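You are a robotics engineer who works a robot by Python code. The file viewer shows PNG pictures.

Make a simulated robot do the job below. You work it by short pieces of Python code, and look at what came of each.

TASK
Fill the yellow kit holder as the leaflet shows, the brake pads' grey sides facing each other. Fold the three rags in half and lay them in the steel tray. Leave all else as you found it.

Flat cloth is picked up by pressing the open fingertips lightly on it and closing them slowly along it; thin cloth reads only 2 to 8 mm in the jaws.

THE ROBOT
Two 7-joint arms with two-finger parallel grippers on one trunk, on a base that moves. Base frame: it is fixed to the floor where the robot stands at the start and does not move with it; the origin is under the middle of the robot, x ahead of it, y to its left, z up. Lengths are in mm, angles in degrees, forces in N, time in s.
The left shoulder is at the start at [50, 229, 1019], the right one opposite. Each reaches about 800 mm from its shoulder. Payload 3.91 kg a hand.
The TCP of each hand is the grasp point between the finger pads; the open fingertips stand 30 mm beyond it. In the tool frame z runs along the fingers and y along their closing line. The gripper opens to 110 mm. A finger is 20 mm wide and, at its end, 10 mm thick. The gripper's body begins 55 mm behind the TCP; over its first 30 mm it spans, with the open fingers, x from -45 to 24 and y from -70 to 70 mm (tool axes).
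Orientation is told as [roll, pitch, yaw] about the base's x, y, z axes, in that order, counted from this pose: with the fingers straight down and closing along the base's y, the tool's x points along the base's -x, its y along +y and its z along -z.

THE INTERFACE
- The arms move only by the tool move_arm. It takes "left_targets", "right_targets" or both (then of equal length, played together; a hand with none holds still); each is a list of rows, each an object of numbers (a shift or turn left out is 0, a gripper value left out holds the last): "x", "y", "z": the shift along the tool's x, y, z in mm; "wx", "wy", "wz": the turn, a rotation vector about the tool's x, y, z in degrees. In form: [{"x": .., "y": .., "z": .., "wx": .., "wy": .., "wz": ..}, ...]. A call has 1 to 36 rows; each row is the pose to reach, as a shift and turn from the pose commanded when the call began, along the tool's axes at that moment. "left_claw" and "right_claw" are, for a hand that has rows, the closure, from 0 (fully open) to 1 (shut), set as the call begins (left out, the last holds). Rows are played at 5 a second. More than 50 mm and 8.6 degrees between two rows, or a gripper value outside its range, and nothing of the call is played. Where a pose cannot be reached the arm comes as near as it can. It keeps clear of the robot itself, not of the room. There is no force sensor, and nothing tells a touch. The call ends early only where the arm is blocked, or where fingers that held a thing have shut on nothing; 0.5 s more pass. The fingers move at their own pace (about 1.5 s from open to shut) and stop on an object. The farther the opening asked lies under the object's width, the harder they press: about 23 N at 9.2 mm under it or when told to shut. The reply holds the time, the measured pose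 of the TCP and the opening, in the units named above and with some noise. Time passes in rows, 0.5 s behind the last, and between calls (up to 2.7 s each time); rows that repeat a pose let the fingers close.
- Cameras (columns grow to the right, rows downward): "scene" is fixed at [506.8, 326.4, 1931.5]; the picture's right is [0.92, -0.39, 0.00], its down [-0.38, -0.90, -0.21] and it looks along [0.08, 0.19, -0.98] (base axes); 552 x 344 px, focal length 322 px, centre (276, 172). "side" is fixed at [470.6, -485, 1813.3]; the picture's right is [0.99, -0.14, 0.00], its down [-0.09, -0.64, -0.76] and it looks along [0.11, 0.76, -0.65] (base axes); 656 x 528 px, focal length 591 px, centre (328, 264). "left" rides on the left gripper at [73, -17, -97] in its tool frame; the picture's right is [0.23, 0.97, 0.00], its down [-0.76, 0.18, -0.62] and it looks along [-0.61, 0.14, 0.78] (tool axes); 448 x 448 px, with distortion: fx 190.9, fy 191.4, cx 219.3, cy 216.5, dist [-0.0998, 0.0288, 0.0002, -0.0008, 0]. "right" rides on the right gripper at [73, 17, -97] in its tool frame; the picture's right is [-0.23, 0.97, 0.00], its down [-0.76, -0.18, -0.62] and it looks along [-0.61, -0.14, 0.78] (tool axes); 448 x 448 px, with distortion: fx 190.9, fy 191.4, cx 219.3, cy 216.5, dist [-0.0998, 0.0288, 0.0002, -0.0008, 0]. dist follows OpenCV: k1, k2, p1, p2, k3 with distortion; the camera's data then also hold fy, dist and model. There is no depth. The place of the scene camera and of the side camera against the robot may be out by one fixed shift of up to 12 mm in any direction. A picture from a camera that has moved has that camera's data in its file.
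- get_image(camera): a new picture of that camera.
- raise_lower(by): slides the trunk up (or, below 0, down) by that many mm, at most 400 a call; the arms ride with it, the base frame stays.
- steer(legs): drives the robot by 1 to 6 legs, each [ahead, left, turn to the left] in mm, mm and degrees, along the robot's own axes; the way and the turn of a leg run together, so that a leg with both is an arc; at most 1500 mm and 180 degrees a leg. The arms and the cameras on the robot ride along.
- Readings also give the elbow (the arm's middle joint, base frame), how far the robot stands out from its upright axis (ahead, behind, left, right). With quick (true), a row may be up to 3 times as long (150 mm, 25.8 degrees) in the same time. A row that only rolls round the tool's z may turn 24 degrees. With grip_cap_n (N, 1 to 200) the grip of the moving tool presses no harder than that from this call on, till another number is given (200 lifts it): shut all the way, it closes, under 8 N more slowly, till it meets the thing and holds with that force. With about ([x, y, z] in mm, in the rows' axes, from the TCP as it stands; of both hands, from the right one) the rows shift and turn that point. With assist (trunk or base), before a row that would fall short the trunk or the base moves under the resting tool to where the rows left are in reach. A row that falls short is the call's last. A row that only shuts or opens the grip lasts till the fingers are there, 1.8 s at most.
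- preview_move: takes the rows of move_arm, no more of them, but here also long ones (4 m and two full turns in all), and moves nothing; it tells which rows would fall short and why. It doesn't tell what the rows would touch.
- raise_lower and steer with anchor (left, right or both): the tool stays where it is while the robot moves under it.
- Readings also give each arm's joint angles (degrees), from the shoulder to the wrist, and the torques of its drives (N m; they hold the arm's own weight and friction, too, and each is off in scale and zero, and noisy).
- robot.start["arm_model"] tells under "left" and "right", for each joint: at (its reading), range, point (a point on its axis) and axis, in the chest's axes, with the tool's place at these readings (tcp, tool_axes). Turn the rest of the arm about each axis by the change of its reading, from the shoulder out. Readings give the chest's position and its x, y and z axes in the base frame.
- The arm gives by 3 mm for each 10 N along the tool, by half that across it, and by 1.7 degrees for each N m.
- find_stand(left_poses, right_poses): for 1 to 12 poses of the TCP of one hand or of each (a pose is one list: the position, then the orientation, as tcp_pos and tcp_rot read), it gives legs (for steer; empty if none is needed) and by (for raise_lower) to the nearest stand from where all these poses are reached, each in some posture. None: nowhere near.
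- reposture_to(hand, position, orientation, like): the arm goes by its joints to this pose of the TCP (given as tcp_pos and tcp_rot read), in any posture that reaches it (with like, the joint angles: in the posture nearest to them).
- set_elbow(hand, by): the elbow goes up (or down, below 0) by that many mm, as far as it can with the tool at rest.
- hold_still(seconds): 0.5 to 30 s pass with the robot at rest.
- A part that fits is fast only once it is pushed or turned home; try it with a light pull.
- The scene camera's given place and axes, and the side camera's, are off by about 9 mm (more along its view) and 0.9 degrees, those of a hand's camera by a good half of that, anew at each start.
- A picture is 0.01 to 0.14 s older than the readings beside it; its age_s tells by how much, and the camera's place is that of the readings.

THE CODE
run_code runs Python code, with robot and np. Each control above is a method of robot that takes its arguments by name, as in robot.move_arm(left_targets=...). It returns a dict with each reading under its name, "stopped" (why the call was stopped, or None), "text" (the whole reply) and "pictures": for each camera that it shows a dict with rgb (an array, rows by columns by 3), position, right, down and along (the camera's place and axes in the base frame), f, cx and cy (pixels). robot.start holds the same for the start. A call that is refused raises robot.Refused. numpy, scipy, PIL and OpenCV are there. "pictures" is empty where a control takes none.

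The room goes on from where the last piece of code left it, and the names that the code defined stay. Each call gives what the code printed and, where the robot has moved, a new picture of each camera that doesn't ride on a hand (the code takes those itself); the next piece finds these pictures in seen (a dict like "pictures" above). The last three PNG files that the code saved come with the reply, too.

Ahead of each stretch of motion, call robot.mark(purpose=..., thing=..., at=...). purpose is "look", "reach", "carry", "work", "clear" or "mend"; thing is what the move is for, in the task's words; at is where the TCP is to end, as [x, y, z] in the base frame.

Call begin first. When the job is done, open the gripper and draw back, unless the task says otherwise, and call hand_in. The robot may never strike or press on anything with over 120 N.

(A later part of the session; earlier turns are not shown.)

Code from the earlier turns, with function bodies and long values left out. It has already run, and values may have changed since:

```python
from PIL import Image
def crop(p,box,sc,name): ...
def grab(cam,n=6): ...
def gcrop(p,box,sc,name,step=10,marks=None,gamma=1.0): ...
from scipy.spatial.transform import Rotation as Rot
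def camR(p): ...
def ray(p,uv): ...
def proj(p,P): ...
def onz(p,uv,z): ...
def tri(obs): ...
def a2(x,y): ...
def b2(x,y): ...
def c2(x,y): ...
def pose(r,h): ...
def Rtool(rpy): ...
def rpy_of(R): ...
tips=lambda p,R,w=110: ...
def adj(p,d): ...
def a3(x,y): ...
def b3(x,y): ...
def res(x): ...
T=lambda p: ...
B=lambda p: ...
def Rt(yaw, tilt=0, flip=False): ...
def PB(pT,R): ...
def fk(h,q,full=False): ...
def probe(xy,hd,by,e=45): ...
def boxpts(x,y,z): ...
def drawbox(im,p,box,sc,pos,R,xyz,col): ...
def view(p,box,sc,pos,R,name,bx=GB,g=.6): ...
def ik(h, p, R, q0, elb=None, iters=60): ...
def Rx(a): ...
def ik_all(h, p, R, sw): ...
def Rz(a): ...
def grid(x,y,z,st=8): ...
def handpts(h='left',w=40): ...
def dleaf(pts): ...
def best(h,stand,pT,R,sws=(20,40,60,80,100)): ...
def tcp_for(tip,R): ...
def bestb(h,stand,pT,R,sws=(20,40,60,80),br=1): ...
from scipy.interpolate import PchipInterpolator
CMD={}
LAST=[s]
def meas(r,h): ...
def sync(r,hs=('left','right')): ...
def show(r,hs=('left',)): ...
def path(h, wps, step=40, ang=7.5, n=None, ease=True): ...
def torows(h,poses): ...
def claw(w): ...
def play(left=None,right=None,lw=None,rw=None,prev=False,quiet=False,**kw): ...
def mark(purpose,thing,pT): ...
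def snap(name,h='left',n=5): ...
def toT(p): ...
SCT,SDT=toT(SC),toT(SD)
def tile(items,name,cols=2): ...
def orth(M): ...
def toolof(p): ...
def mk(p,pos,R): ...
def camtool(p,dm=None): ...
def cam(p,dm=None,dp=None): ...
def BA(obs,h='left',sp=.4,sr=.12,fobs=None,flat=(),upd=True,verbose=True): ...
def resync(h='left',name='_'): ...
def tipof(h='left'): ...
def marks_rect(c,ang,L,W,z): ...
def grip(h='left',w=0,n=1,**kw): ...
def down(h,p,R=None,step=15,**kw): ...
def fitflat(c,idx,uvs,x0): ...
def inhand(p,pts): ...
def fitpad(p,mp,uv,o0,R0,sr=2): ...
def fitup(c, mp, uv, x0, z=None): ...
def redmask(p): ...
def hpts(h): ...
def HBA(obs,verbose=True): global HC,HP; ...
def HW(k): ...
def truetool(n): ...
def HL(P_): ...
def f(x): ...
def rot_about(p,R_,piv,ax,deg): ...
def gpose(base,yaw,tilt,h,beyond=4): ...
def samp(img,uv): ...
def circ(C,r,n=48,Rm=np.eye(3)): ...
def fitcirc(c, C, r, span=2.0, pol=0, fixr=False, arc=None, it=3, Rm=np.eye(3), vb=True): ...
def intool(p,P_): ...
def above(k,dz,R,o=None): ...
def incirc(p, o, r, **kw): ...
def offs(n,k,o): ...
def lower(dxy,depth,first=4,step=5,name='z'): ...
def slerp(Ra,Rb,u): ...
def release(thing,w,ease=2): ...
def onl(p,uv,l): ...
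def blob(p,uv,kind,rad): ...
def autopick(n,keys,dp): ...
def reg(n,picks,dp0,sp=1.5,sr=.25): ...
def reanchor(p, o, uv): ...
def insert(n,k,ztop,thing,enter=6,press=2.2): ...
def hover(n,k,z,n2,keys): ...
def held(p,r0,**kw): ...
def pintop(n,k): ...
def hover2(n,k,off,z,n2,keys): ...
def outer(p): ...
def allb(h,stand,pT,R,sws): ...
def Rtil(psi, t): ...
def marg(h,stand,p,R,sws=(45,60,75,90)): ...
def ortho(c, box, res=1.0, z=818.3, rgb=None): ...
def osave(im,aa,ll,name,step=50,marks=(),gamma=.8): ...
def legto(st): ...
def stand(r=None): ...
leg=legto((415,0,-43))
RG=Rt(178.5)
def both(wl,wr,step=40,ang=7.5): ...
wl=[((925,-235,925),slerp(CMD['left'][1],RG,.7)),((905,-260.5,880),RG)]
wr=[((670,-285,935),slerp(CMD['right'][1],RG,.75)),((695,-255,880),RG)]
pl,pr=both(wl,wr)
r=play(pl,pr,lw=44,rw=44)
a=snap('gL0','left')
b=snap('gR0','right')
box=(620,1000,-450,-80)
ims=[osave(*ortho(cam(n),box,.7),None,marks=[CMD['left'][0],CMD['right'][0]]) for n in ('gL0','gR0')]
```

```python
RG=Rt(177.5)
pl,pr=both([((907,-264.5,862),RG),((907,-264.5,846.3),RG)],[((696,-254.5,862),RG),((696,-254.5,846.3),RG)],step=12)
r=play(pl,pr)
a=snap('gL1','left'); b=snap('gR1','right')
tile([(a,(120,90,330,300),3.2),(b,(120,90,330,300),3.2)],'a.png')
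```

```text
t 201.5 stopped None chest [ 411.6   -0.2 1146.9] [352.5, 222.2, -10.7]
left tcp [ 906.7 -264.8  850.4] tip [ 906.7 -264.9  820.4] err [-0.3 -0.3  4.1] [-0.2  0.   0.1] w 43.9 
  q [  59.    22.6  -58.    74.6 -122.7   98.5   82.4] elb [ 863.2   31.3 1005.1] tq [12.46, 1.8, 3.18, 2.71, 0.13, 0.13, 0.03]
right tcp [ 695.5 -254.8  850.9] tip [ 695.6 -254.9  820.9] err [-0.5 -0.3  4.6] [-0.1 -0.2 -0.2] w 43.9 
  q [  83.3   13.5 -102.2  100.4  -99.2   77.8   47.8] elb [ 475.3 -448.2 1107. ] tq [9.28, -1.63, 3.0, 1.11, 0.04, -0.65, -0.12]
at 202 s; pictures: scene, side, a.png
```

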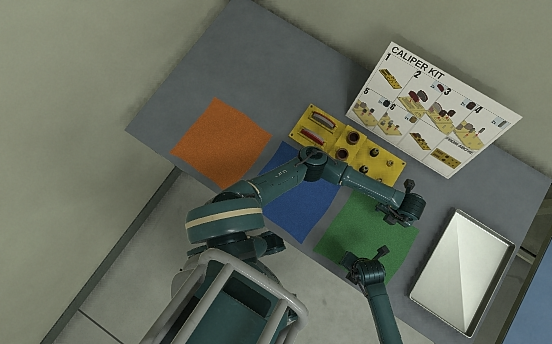

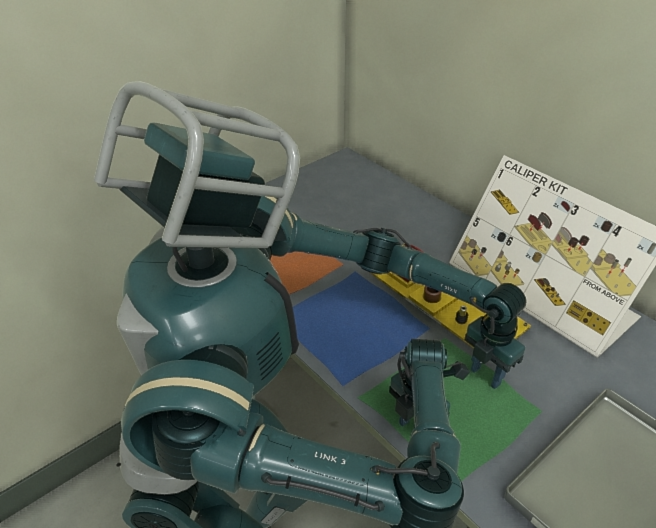

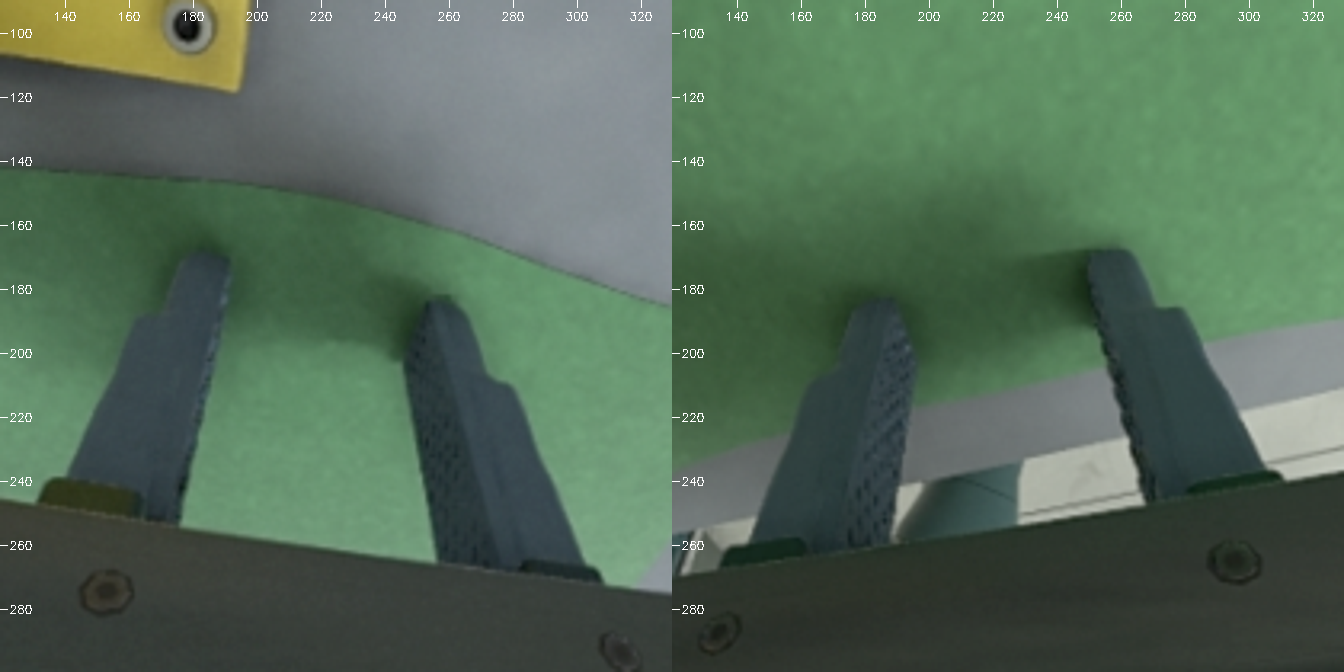

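```python
mark('work','green rag',(907,-264.5,848))
r=play([(np.array([907,-264.5,848.0]),RG)],[(np.array([696,-254.5,848.6]),RG)]*1,lw=0,rw=0,grip_cap_n=7.5)
a=snap('gL2','left'); b=snap('gR2','right')
tile([(a,(60,60,380,300),2.1),(b,(60,60,380,300),2.1)],'a.png')
```

```text
t 202.7 stopped None chest [ 411.9   -0.4 1146.5] [352.5, 222.2, -10.7]
left tcp [ 906.5 -265.   850.4] tip [ 906.6 -265.1  820.4] err [-0.5 -0.5  2.4] [-0.1 -0.2 -0.2] w 32.3 
  q [  59.    22.6  -58.1   74.9 -122.7   98.6   82.3] elb [ 864.2   30.9 1005. ] tq [14.37, 2.14, 4.73, 2.71, -0.14, 0.04, 0.08]
right tcp [ 695.6 -253.9  851.1] tip [ 695.8 -253.9  821.1] err [-0.4  0.6  2.5] [-0.  -0.3  0. ] w 33.0 
  q [  83.3   13.5 -102.1  100.6  -99.3   77.7   47.9] elb [ 475.3 -448.2 1107. ] tq [11.91, -1.58, 4.49, 0.72, -0.02, -0.19, -0.07]
at 203 s; pictures: scene, side, a.png
```

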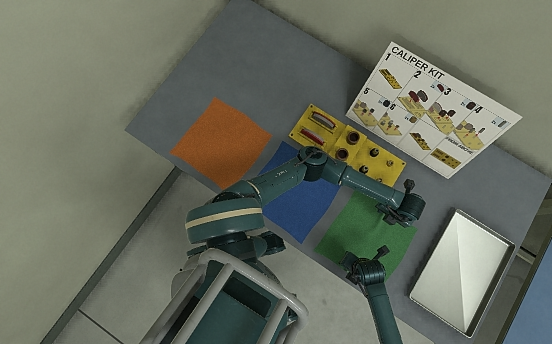

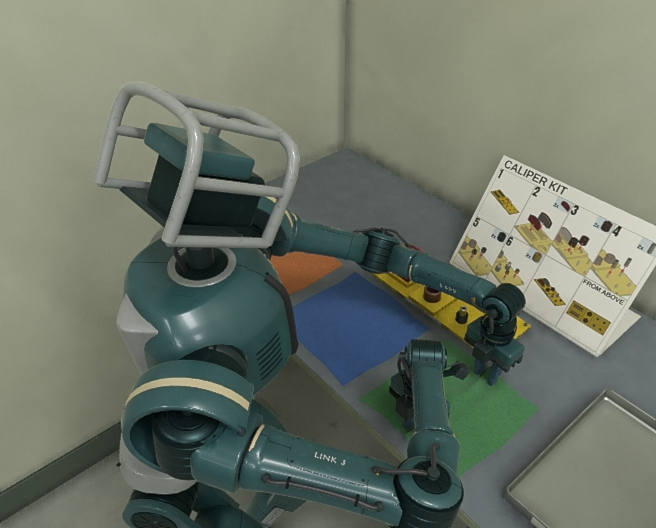

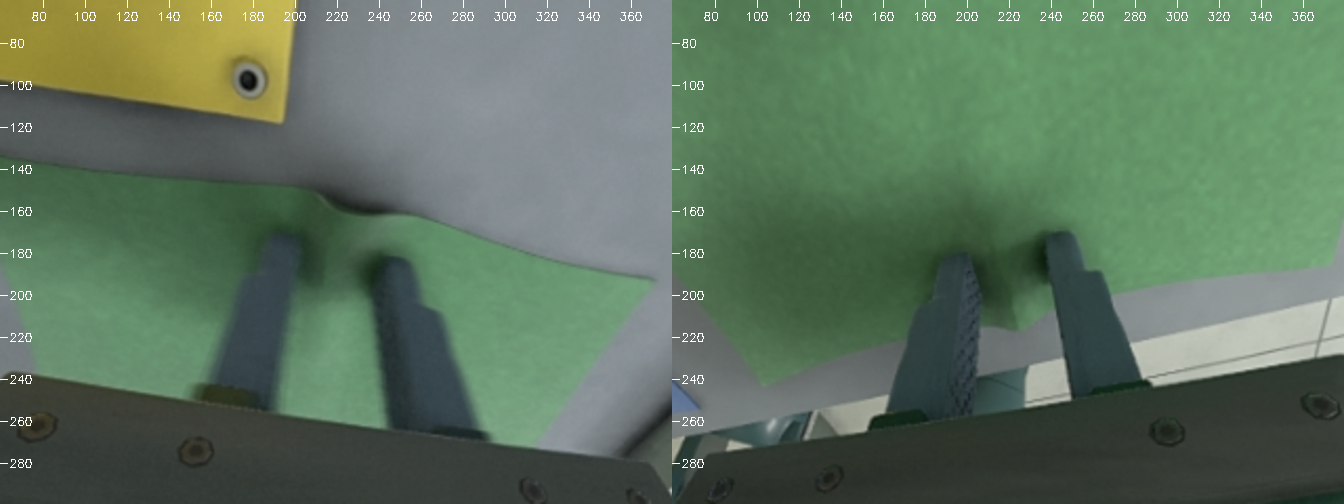

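```python
r=robot.hold_still(seconds=1.0); LAST[0]=r; show(r,('left','right'))
a=snap('gL3','left',2); b=snap('gR3','right',2)
tile([(a,(60,60,380,300),2.1),(b,(60,60,380,300),2.1)],'a.png')
```

```text
t 204.3 stopped None chest [ 411.9   -0.4 1146.6] [352.5, 222.2, -10.7]
left tcp [ 906.5 -264.8  850.4] tip [ 906.5 -264.7  820.4] err [-0.5 -0.3  2.4] [ 0.1 -0.  -0.1] w 13.9 
  q [  59.1   22.5  -58.1   74.6 -122.6   98.7   82.3] elb [ 863.6   29.7 1006. ] tq [15.24, 0.53, 4.12, 2.56, 0.13, -0.06, -0.04]
right tcp [ 696.2 -254.4  851. ] tip [ 696.3 -254.3  821. ] err [0.2 0.1 2.4] [ 0.1 -0.3  0. ] w 14.9 
  q [  83.3   13.6 -102.1  100.5  -99.2   77.7   47.6] elb [ 475.3 -448.2 1107. ] tq [12.39, -1.86, 4.31, 1.5, 0.01, -0.26, -0.08]
at 204 s; pictures: scene, side, a.png
```

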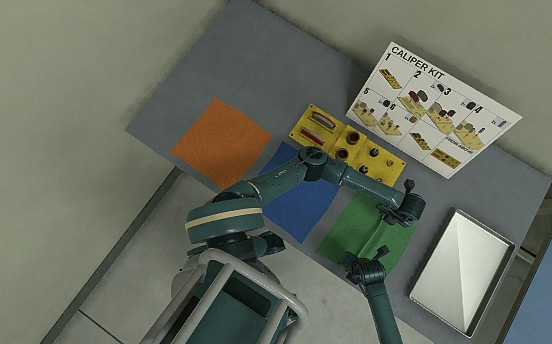

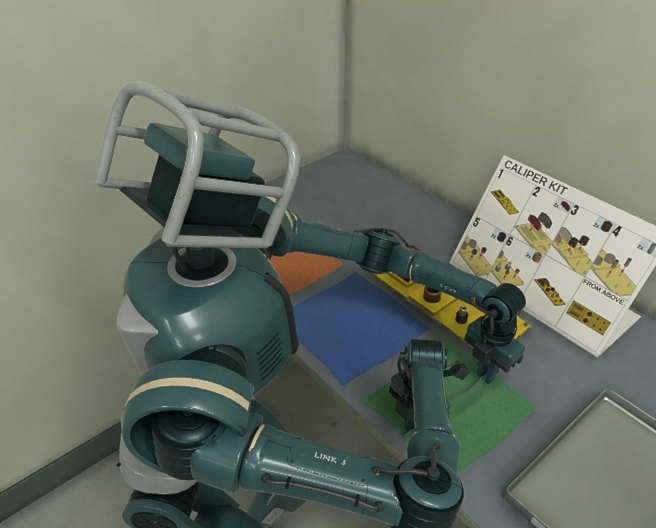

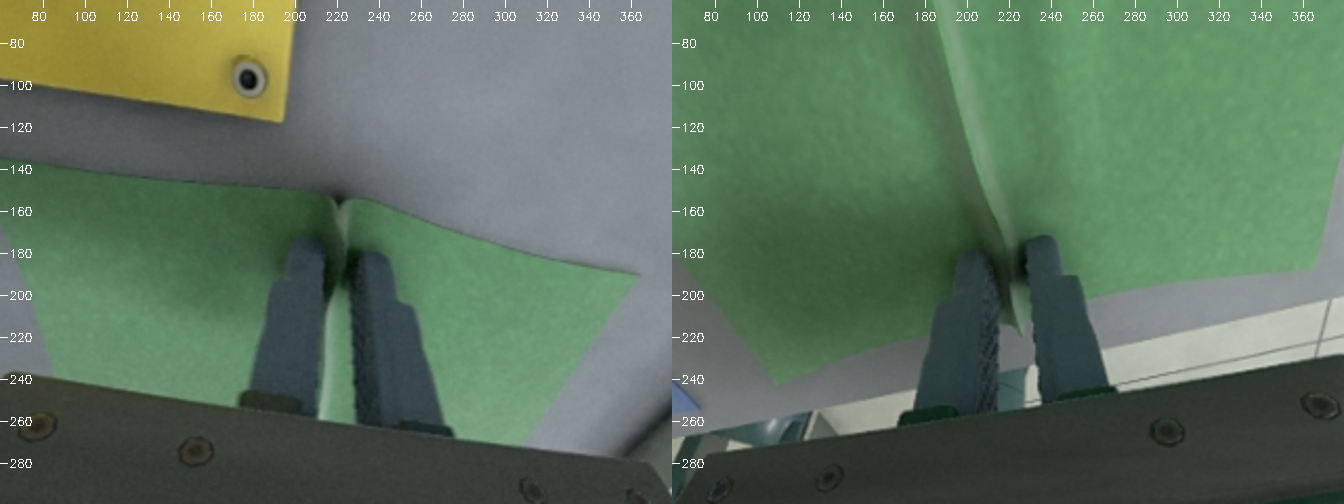

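```python
r=play([CMD['left']],[CMD['right']],lw=0,rw=0,grip_cap_n=22)
a=snap('gL4','left',3); b=snap('gR4','right',3)
tile([(a,(60,60,380,300),2.1),(b,(60,60,380,300),2.1)],'a.png')
box=(620,1000,-450,-80)
ims=[osave(*ortho(cam(n),box,.7),None,marks=[CMD['left'][0],CMD['right'][0]]) for n in ('gL4','gR4')]
Image.fromarray(np.hstack(ims)).save('b.png')
```

```text
t 204.9 stopped None chest [ 412.1   -0.  1146.6] [352.5, 222.3, -10.7]
left tcp [ 906.5 -264.   850.3] tip [ 906.6 -264.2  820.3] err [-0.5  0.5  2.3] [-0.3 -0.1 -0.2] w 3.0 
  q [  59.    22.8  -58.1   75.1 -122.7   98.5   82.3] elb [ 863.6   32.1 1005. ] tq [15.06, 1.44, 4.58, 2.47, -0.09, -0.16, 0.02]
right tcp [ 696.1 -253.6  850.9] tip [ 696.3 -253.6  820.9] err [0.1 0.9 2.3] [ 0.1 -0.5  0.1] w 2.6 
  q [  83.3   13.6 -102.1  100.7  -99.4   77.5   47.9] elb [ 475.3 -448.2 1107. ] tq [11.82, -0.84, 4.36, 1.39, -0.07, 0.29, -0.11]
at 205 s; pictures: scene, side, a.png, b.png
```

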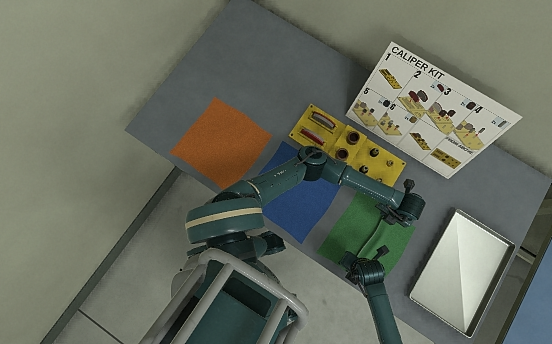

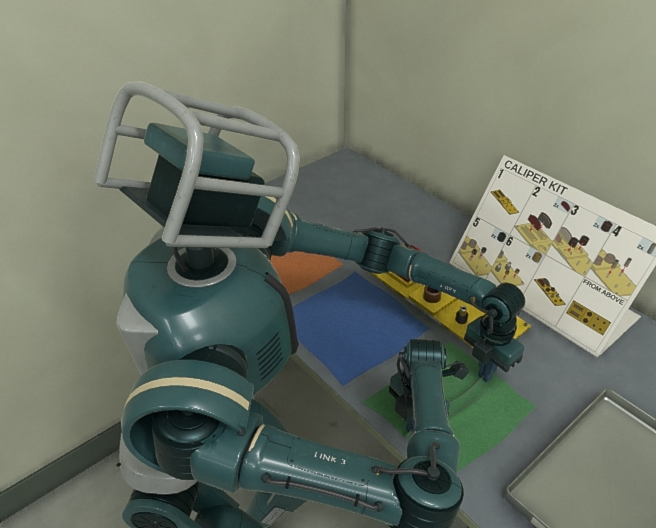

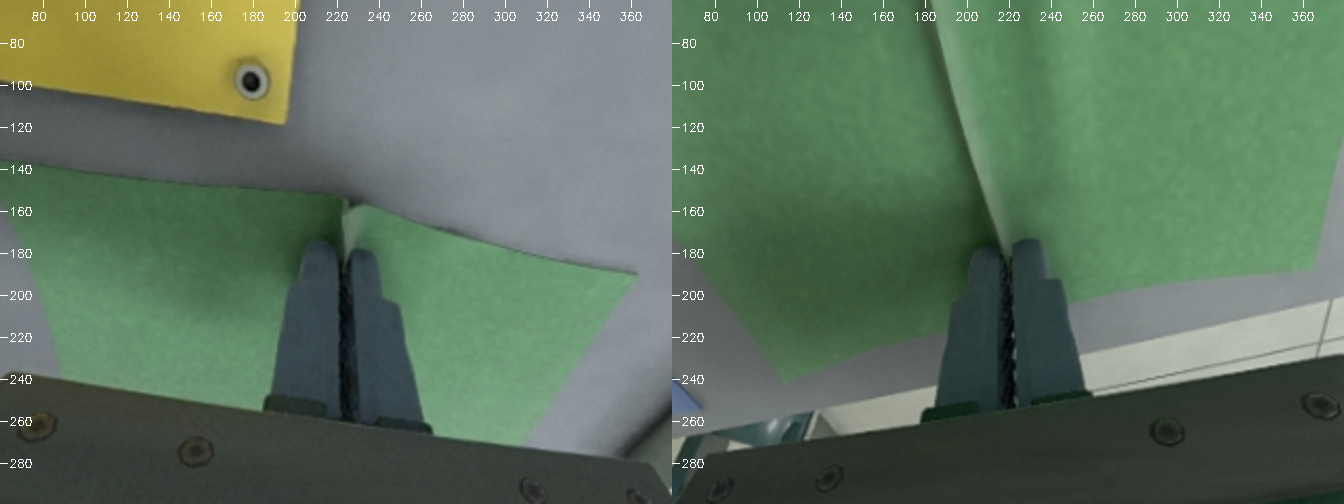

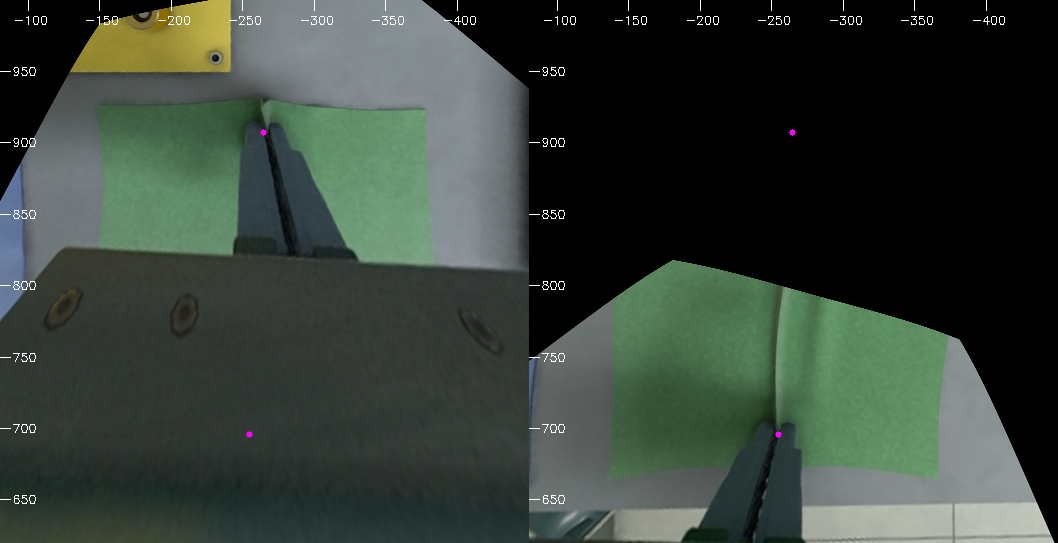

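```python
def pairpose(c,yaw,t,d):
    # c: mid point of the two fingertips; yaw: heading from the right hand to the left hand
    R=Rtil(yaw+180,t); e=Rz(yaw)@np.array([1.,0,0]); c=np.array(c,float)
    return (c+e*d/2-30*R[:,2],R),(c-e*d/2-30*R[:,2],R)
def pairnow():
    (pl,Rl),(pr,Rr)=CMD['left'],CMD['right']; tl=pl+30*Rl[:,2]; tr=pr+30*Rr[:,2]; v=tl-tr
    yaw=np.degrees(np.arctan2(v[1],v[0])); zz=Rz(-yaw)@Rl[:,2]
    return np.r_[(tl+tr)/2,yaw,np.degrees(np.arctan2(-zz[1],-zz[2])),np.linalg.norm(v)]
def pairpath(wps,step=30,ang=6.0):
    W=np.vstack([pairnow()]+[np.array(w,float) for w in wps]); D=np.diff(W,axis=0)
    dl=np.maximum((np.linalg.norm(D[:,:3],axis=1)+np.abs(np.radians(D[:,3]))*105)/step,np.hypot(D[:,3],D[:,4])/ang)+1e-3
    u=np.r_[0,np.cumsum(dl)]; f=PchipInterpolator(u,W); N=int(np.ceil(u[-1]))+1
    w=np.ones(N)
    if N>3: w[0]=w[-1]=.5
    X=f(np.clip(np.cumsum(w)/w.sum()*u[-1],0,u[-1])); ps=[pairpose(x[:3],*x[3:]) for x in X]
    return [p[0] for p in ps],[p[1] for p in ps]
print(pairnow())
pl,pr=pairpath([(803,-265,900,-2.3,3,210.5),(822,-310,975,-1.5,13,210),(882,-385,990,0,22,209)],step=28)
print(len(pl)); r=play(pl,pr,prev=True)
```

```text
[ 801.5 -259.5  818.3   -2.7   -0.   211.2]
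11
every row is in reach
at 205 s; pictures: scene, side
```

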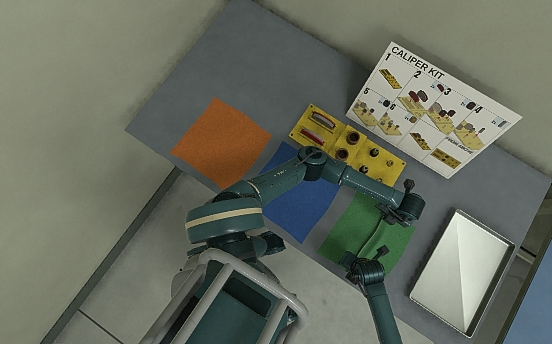

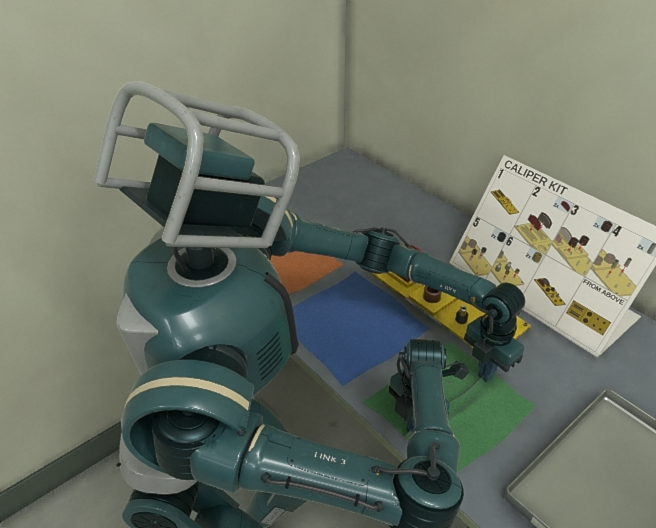

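```python
ql,qr=pairpath([(803,-265,900,-2.3,3,210.5),(822,-310,975,-1.5,13,210),(882,-385,990,0,22,209),(882,-385,945,0,24,209),(882,-255,830,0,30,209),(882,-225,832,0,30,209),(882,-200,900,0,20,209)],step=35)
r=play(ql,qr,prev=True)
mark('work','green rag',pl[-1][0])
r=play(pl,pr)
a=snap('gL5','left',3); b=snap('gR5','right',3)
tile([(a,(0,0,448,320),1.5),(b,(0,0,448,320),1.5)],'a.png')
s=grab('side',4); gcrop(s,(400,280,656,528),4,'b.png',20,gamma=.8)
```

```text
every row is in reach
t 207.6 stopped None chest [ 412.4   -0.5 1147.1] [352.5, 222.2, -10.7]
left tcp [ 986.6 -373.6 1017.7] tip [ 986.7 -384.8  989.8] err [ 0.1  0.1 -0.1] [ 0.2 -0.2 -0.1] w 2.6 
  q [  82.2   12.7  -54.9   44.8 -112.5   86.4   69.3] elb [ 863.3  -38.9 1117.1] tq [21.18, 0.75, 3.95, 3.55, -0.03, -0.35, 0.02]
right tcp [ 777.2 -374.2 1017.8] tip [ 777.1 -385.4  990. ] err [-0.3 -0.5 -0. ] [ 0.1  0.2 -0.1] w 2.6 
  q [102.3   6.6 -98.3  78.2 -96.   96.1  26.5] elb [ 502.1 -421.6 1211.1] tq [15.36, 1.11, 5.79, -0.55, -0.38, 0.14, -0.04]
at 209 s; pictures: scene, side, a.png, b.png
```

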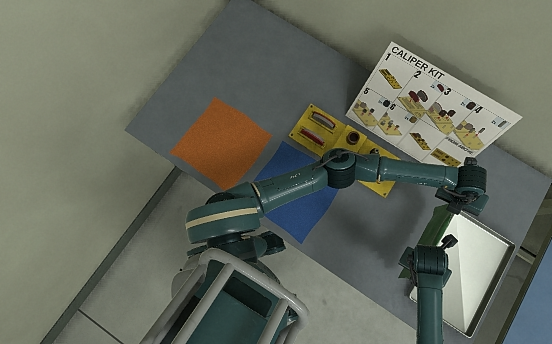

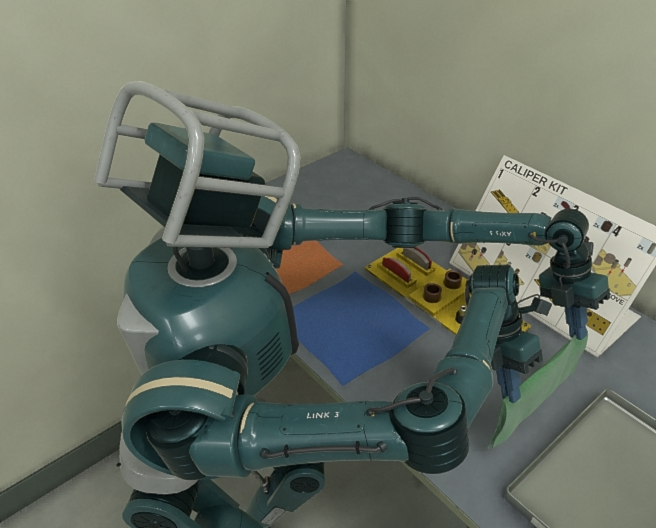

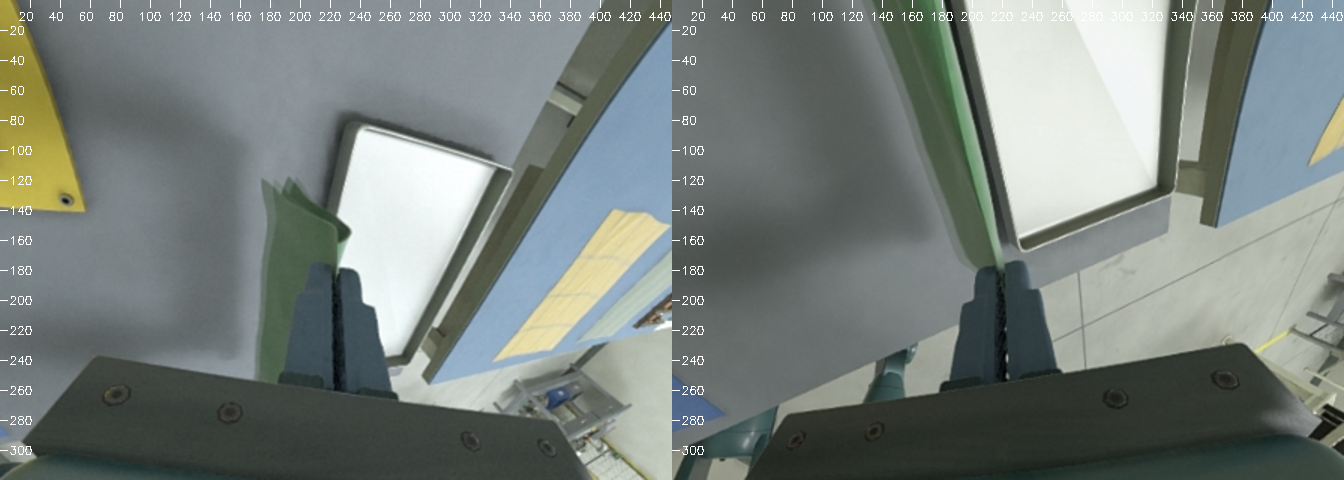

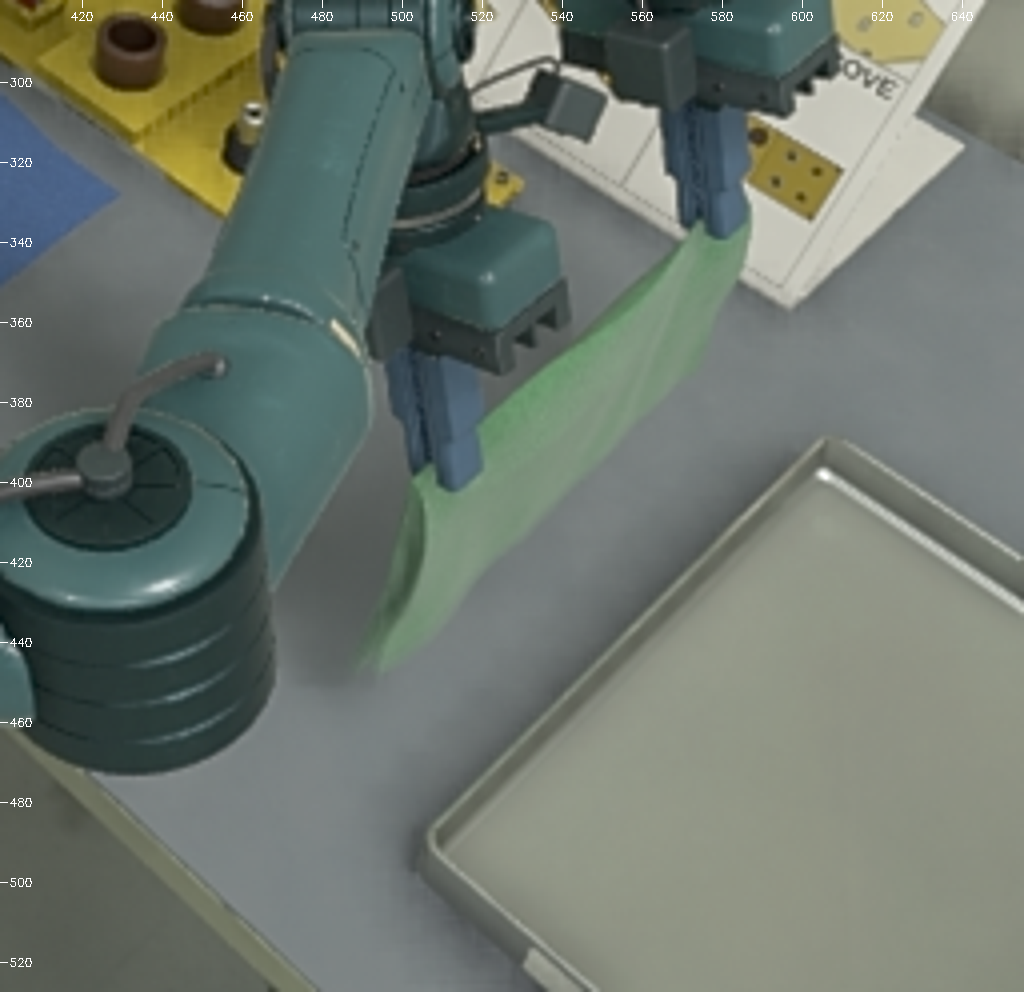

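```python
mark('carry','green rag',(986,-628,1018))
s0=stand(); leg=legto((s0[0],s0[1]-254,s0[2])); print(leg)
r=robot.steer(legs=[leg]); sync(r); show(r,('left','right')); print(stand()); print(pairnow())
a=snap('gL6','left',3); b=snap('gR6','right',3)
tile([(a,(0,0,448,320),1.5),(b,(0,0,448,320),1.5)],'a.png')
box=(660,1100,-720,-400)
ims=[osave(*ortho(cam(n),box,.7,z=844),None,marks=[CMD['left'][0],CMD['right'][0]]) for n in ('gL6','gR6')]
Image.fromarray(np.hstack(ims)).save('b.png')
```

```text
[174.36039123004767, -184.70098529814274, 0.0]
t 212.0 stopped None chest [ 413.5 -256.2 1147. ] [484.2, 8.7, -10.8]
left tcp [ 985.1 -632.7 1017.9] tip [ 985.2 -643.8  990. ] err [0. 0. 0.] [0. 0. 0.] w 2.6 
  q [  82.1   12.8  -54.9   45.1 -112.5   86.4   69.5] elb [ 864.2 -297.3 1115.7] tq [20.1, 1.38, 4.25, 3.32, 0.02, -0.29, 0.04]
right tcp [ 775.8 -631.9 1017.7] tip [ 775.7 -643.1  989.9] err [0. 0. 0.] [0. 0. 0.] w 2.6 
  q [102.4   6.6 -98.3  78.4 -96.1  96.   26.7] elb [ 500.3 -677.9 1211. ] tq [15.65, 0.22, 5.5, -0.54, -0.28, 0.14, -0.1]
[ 412.4 -253.9  -43.5]
[ 880.5 -643.4  990.    -0.2   21.8  209.5]
at 213 s; pictures: scene, side, a.png, b.png
```

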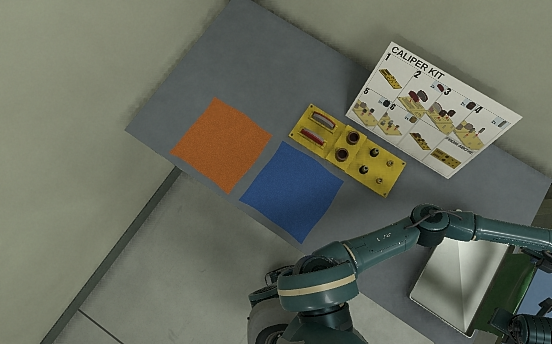

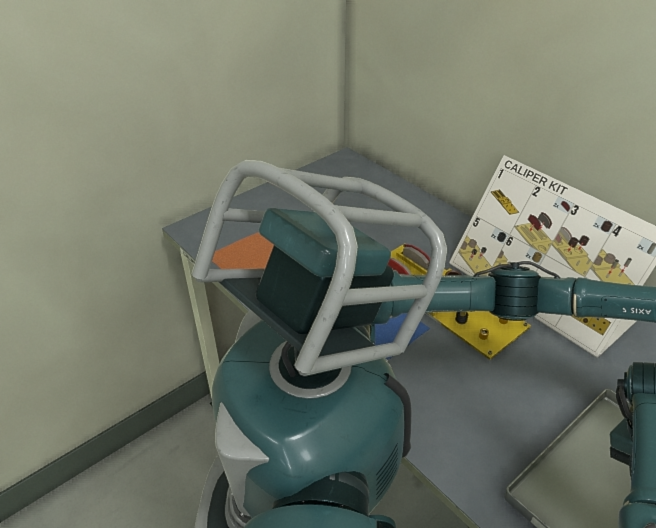

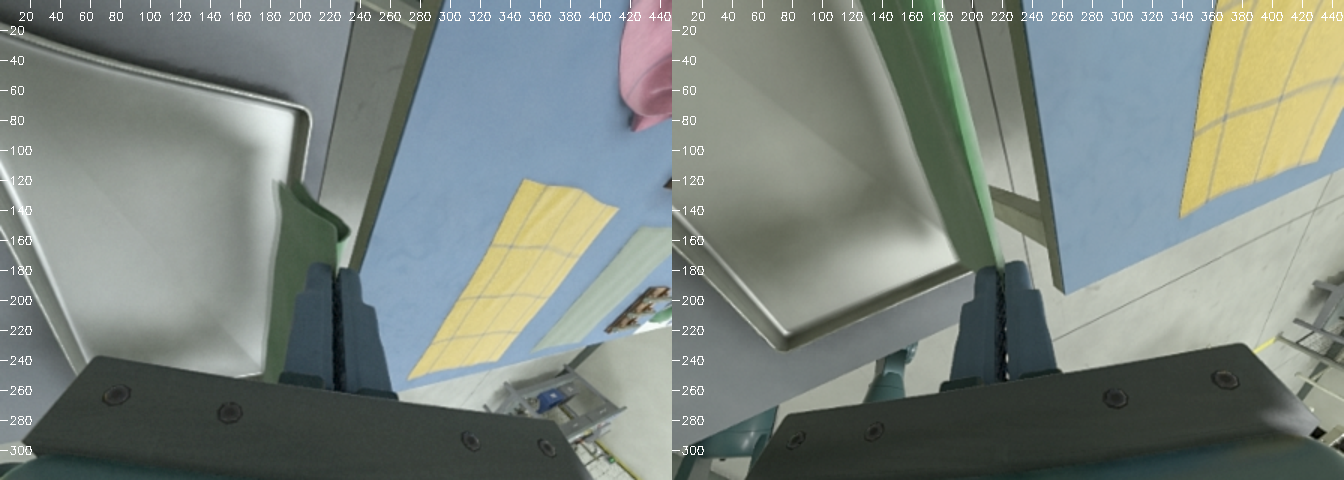

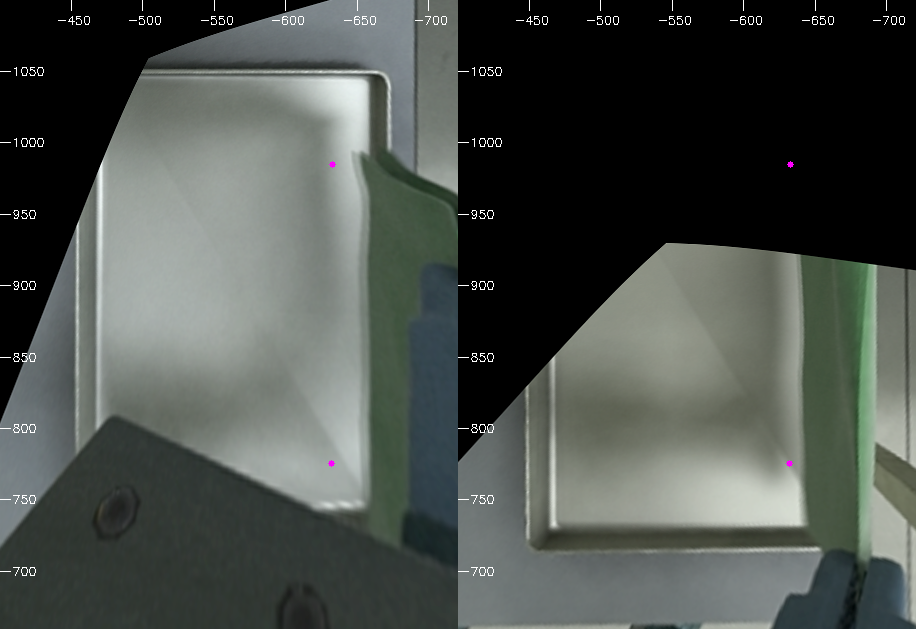

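```python
pl,pr=pairpath([(882,-637,955,0,23,209.5),(882,-612,920,0,25,209.5),(882,-545,856,0,29,209.5),(882,-514,835,0,30,209.5)],step=17)
print(len(pl)); r=play(pl,pr,prev=True)
mark('carry','green rag',pl[-1][0])
r=play(pl,pr)
a=snap('gL7','left',3); b=snap('gR7','right',3)
tile([(a,(0,0,448,320),1.5),(b,(0,0,448,320),1.5)],'a.png')
box=(660,1100,-720,-400)
ims=[osave(*ortho(cam(n),box,.7,z=824),None) for n in ('gL7','gR7')]
Image.fromarray(np.hstack(ims)).save('b.png')
```

```text
14
every row is in reach
t 217.2 stopped None chest [ 413.6 -256.2 1147. ] [484.5, 8.4, -10.8]
left tcp [ 986.5 -498.8  860.9] tip [ 986.6 -513.8  834.9] err [-0.3  0.2 -0.1] [ 0.1 -0.2  0. ] w 2.6 
  q [  51.2   41.3  -51.2   82.5 -110.7   67.3   72.1] elb [ 883.8 -122.2 1004. ] tq [15.7, 3.86, 6.51, 3.4, 0.13, -0.29, 0.07]
right tcp [ 777.1 -498.8  861.1] tip [ 777.  -513.8  835.1] err [-0.1  0.2  0.1] [ 0.   0.1 -0.1] w 2.6 
  q [  87.3  -13.6 -110.2   76.6 -108.1   93.    49.7] elb [ 568.4 -595.7 1125.7] tq [13.28, -0.15, 4.96, 0.17, -0.29, 0.29, -0.09]
at 217 s; pictures: scene, side, a.png, b.png
```

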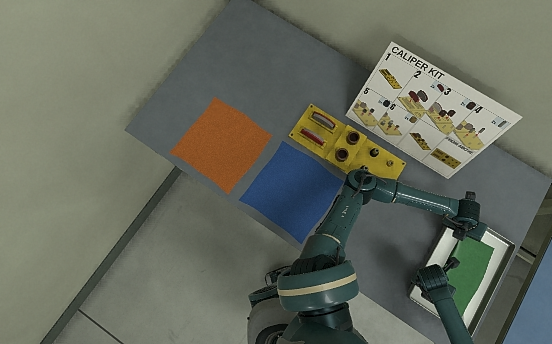

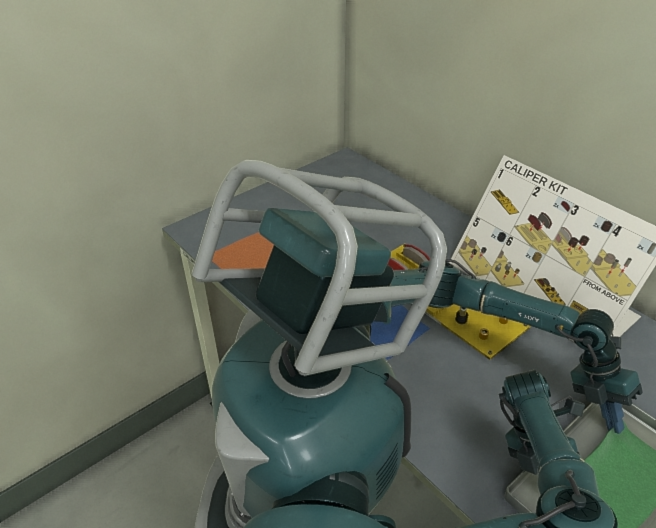

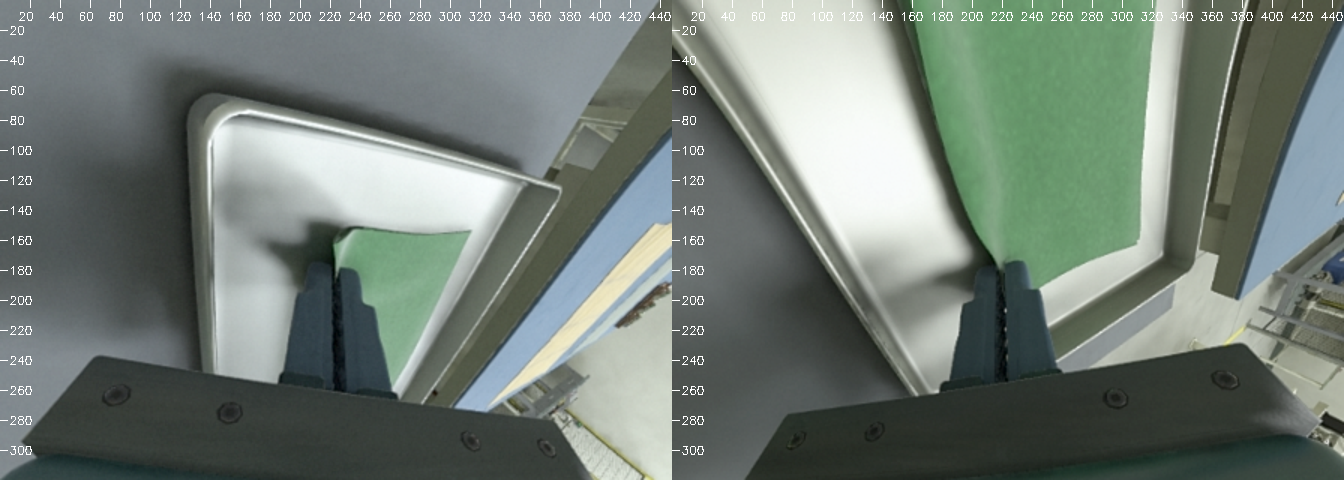

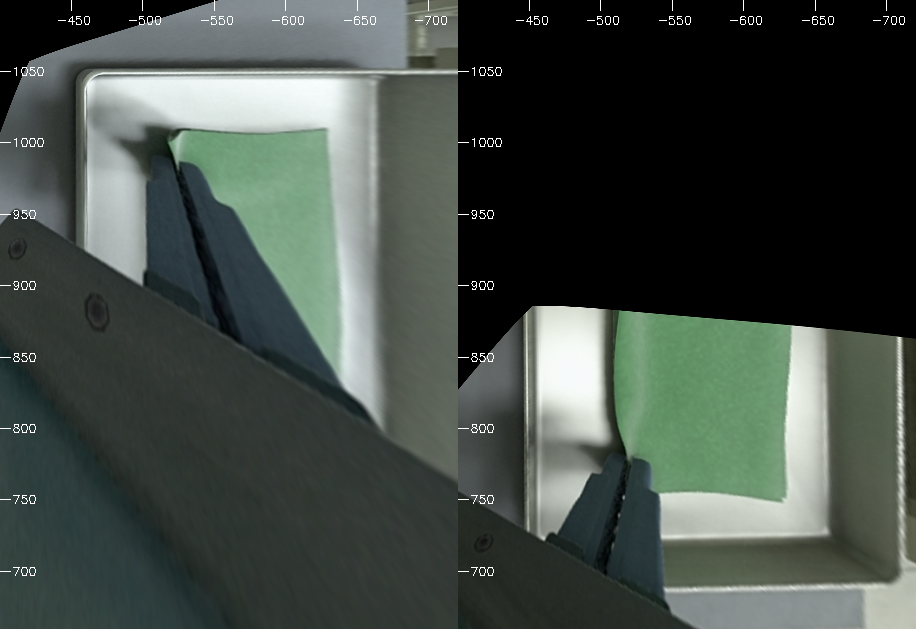

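```python
pl,pr=pairpath([(882,-498,843,0,30,209.5)],step=9)
mark('clear','green rag',pl[-1][0])
r=play([CMD['left']]+pl,[CMD['right']]+pr,lw=20,rw=20)
a=snap('gL8','left',3); b=snap('gR8','right',3)
tile([(a,(100,60,380,280),2.4),(b,(100,60,380,280),2.4)],'a.png')
box=(640,960,-130,220)
S1=dict(SCT); S1['rgb']=grab('scene',8)['rgb']
osave(*ortho(S1,(630,960,-130,520),.6),'b.png');
```

```text
t 219.0 stopped None chest [ 413.6 -256.5 1147. ] [484.4, 8.4, -10.8]
left tcp [ 986.8 -483.6  868.8] tip [ 986.9 -498.6  842.8] err [ 0.1 -0.6 -0.2] [ 0.1 -0.2  0. ] w 19.5 
  q [  50.4   44.2  -50.3   85.6 -109.6   67.9   72.5] elb [ 885.4 -106.5 1007.8] tq [15.19, 4.44, 6.47, 2.94, 0.14, -0.3, -0.03]
right tcp [ 777.  -483.5  869.3] tip [ 777.  -498.5  843.3] err [-0.2 -0.5  0.3] [ 0.   0.1 -0.1] w 19.8 
  q [  87.8  -15.3 -109.2   76.6 -107.2   94.5   50.8] elb [ 572.9 -586.9 1128.9] tq [12.89, -0.94, 5.35, 0.29, -0.28, 0.28, -0.16]
at 219 s; pictures: scene, side, a.png, b.png
```

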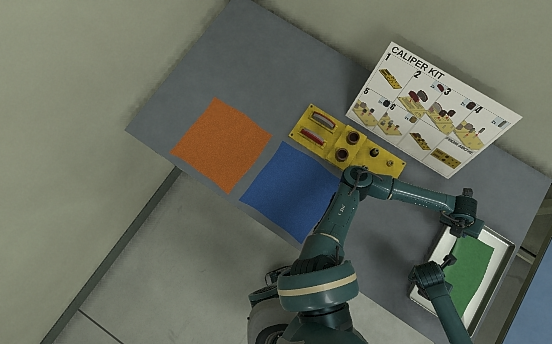

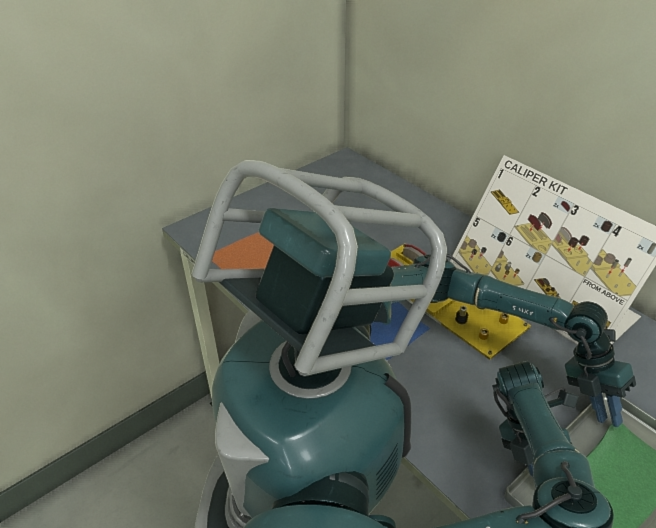

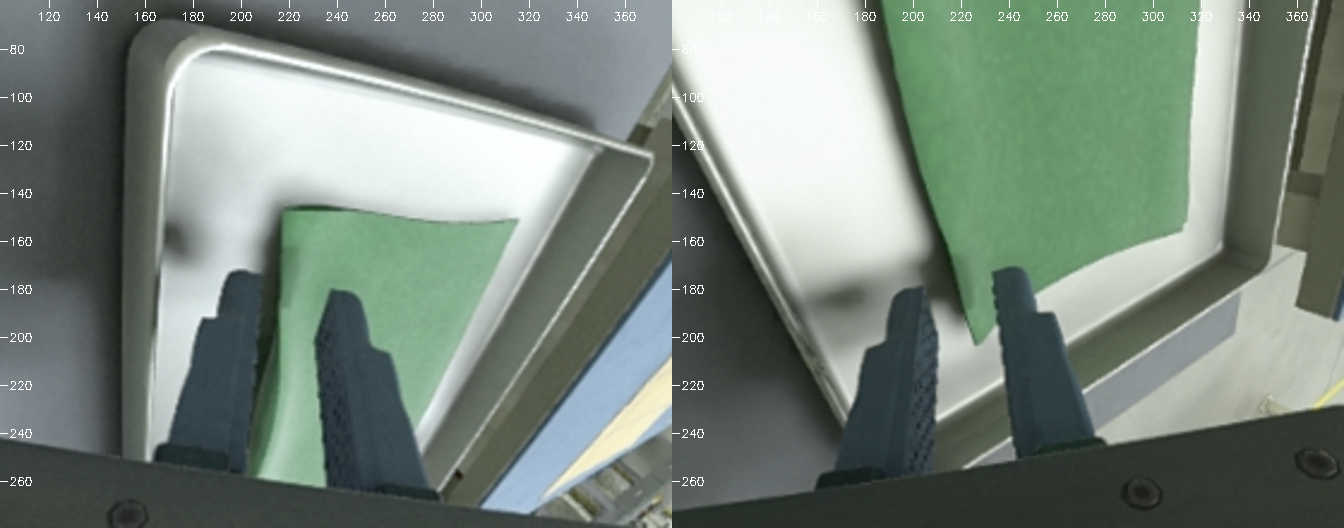

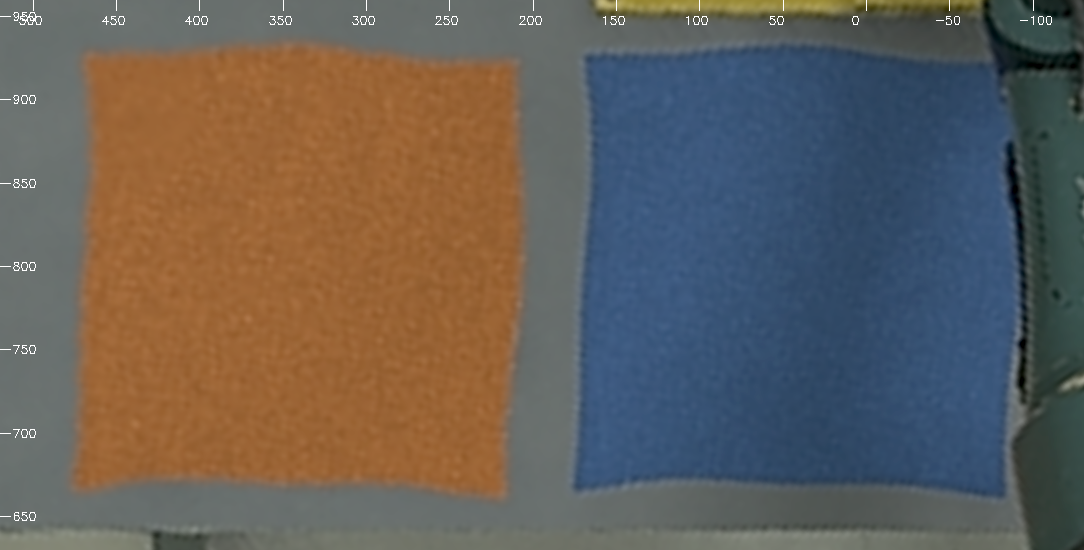

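```python
WK=440
ql,qr=pairpath([(874,-480,880,-.3,23,210),(801.5,40.5-WK,866,-2.7,0,211.2),(801.5,40.5-WK,820,-2.7,0,211.2),(801.5,30-WK,920,-2.5,5,211),(815,-540,1000,-1.5,17,210)],step=35)
r=play(ql,qr,prev=True)
pl,pr=pairpath([(874,-480,880,-.3,23,210),(801.5,40.5-WK,866,-2.7,0,211.2)],step=30)
s0=stand()
print(robot.find_stand(left_poses=[PB((907,35.5,848),RG)],right_poses=[PB((696,45.5,848),RG)])['text'])
```

```text
every row is in reach
legs: [[-225.0, 225.0, 0.0]]
by: 0.0
at 219 s; pictures: scene, side
```

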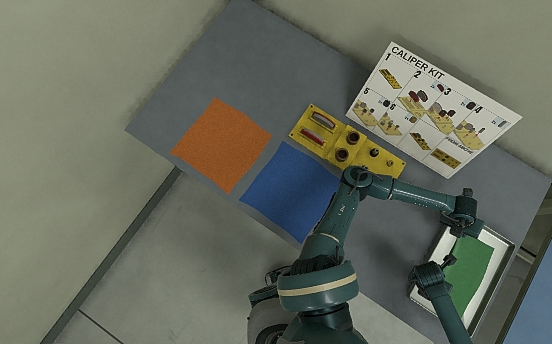

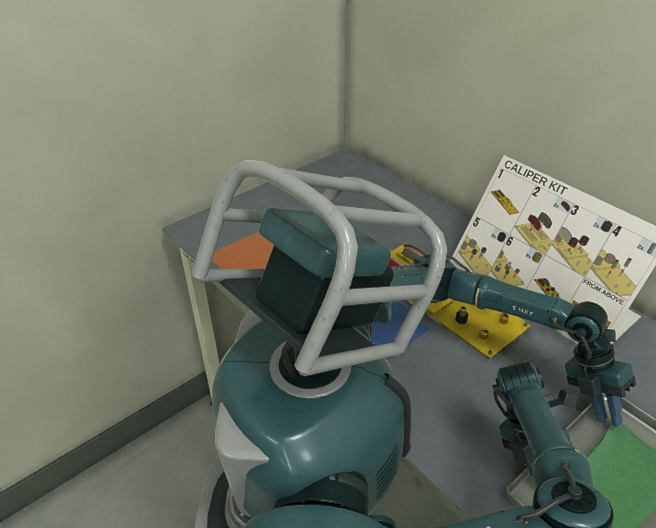

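```python
mark('reach','blue rag',(907,35.5,848))
r=play(pl,pr,lw=44,rw=44)
a=snap('gL9','left',3); b=snap('gR9','right',3)
box=(660,1100,-720,-400)
S1=dict(SCT); S1['rgb']=grab('scene',6)['rgb']
ims=[osave(*ortho(c,box,.7,z=823),None) for c in (cam('gL9'),S1)]
Image.fromarray(np.hstack(ims)).save('a.png')
assert not r['stopped']
s0=stand(); leg=legto((s0[0]+1,s0[1]+WK,s0[2])); print(leg)
r=robot.steer(legs=[leg]); sync(r); show(r,('left','right')); print(stand()); print(pairnow())
a=snap('bL0','left',4); b=snap('bR0','right',4)
box=(620,1000,-150,220)
ims=[osave(*ortho(cam(n),box,.7),None,marks=[CMD['left'][0],CMD['right'][0]]) for n in ('bL0','bR0')]
Image.fromarray(np.hstack(ims)).save('b.png')
```

```text
t 220.8 stopped None chest [ 413.6 -256.4 1147. ] [484.5, 8.4, -10.8]
left tcp [ 907.2 -404.7  895.7] tip [ 907.2 -404.7  865.7] err [ 0.2 -0.2 -0.3] [ 0.  -0.   0.1] w 43.6 
  q [  58.2   46.4  -59.   102.3 -109.7  100.7   89.3] elb [ 897.3 -108.1 1036.8] tq [14.52, 3.23, 6.44, 2.04, 0.07, 0.06, -0.04]
right tcp [ 696.3 -393.6  896.1] tip [ 696.4 -393.7  866.1] err [0.2 0.9 0.1] [-0.2 -0.2  0.1] w 43.6 
  q [ 83.1  -2.  -95.5 102.4 -98.2  86.5  63.9] elb [ 534.5 -646.6 1108. ] tq [11.83, -1.89, 6.49, 1.04, 0.14, 0.06, -0.11]
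[-301.8736181363441, 320.1145399279338, 0.0]
t 224.3 stopped None chest [ 416.4  187.7 1147.2] [248.1, 383.7, -11.0]
left tcp [910.1  39.6 895.6] tip [910.   39.6 865.6] err [0. 0. 0.] [0. 0. 0.] w 43.6 
  q [  58.2   46.4  -59.   102.3 -109.6  100.7   89.2] elb [ 900.8  336.4 1037. ] tq [14.29, 2.88, 6.24, 1.83, 0.01, 0.05, 0.03]
right tcp [698.5  49.7 896. ] tip [698.5  49.5 866. ] err [0. 0. 0.] [0. 0. 0.] w 43.6 
  q [ 83.1  -1.9 -95.5 102.4 -98.1  86.5  63.8] elb [ 537.1 -201.6 1108. ] tq [11.79, -1.33, 6.7, 1.52, 0.13, -0.11, -0.1]
[415.9 189.2 -43.7]
[804.3  44.6 865.8  -2.7   0.  211.7]
at 224 s; pictures: scene, side, a.png, b.png
```

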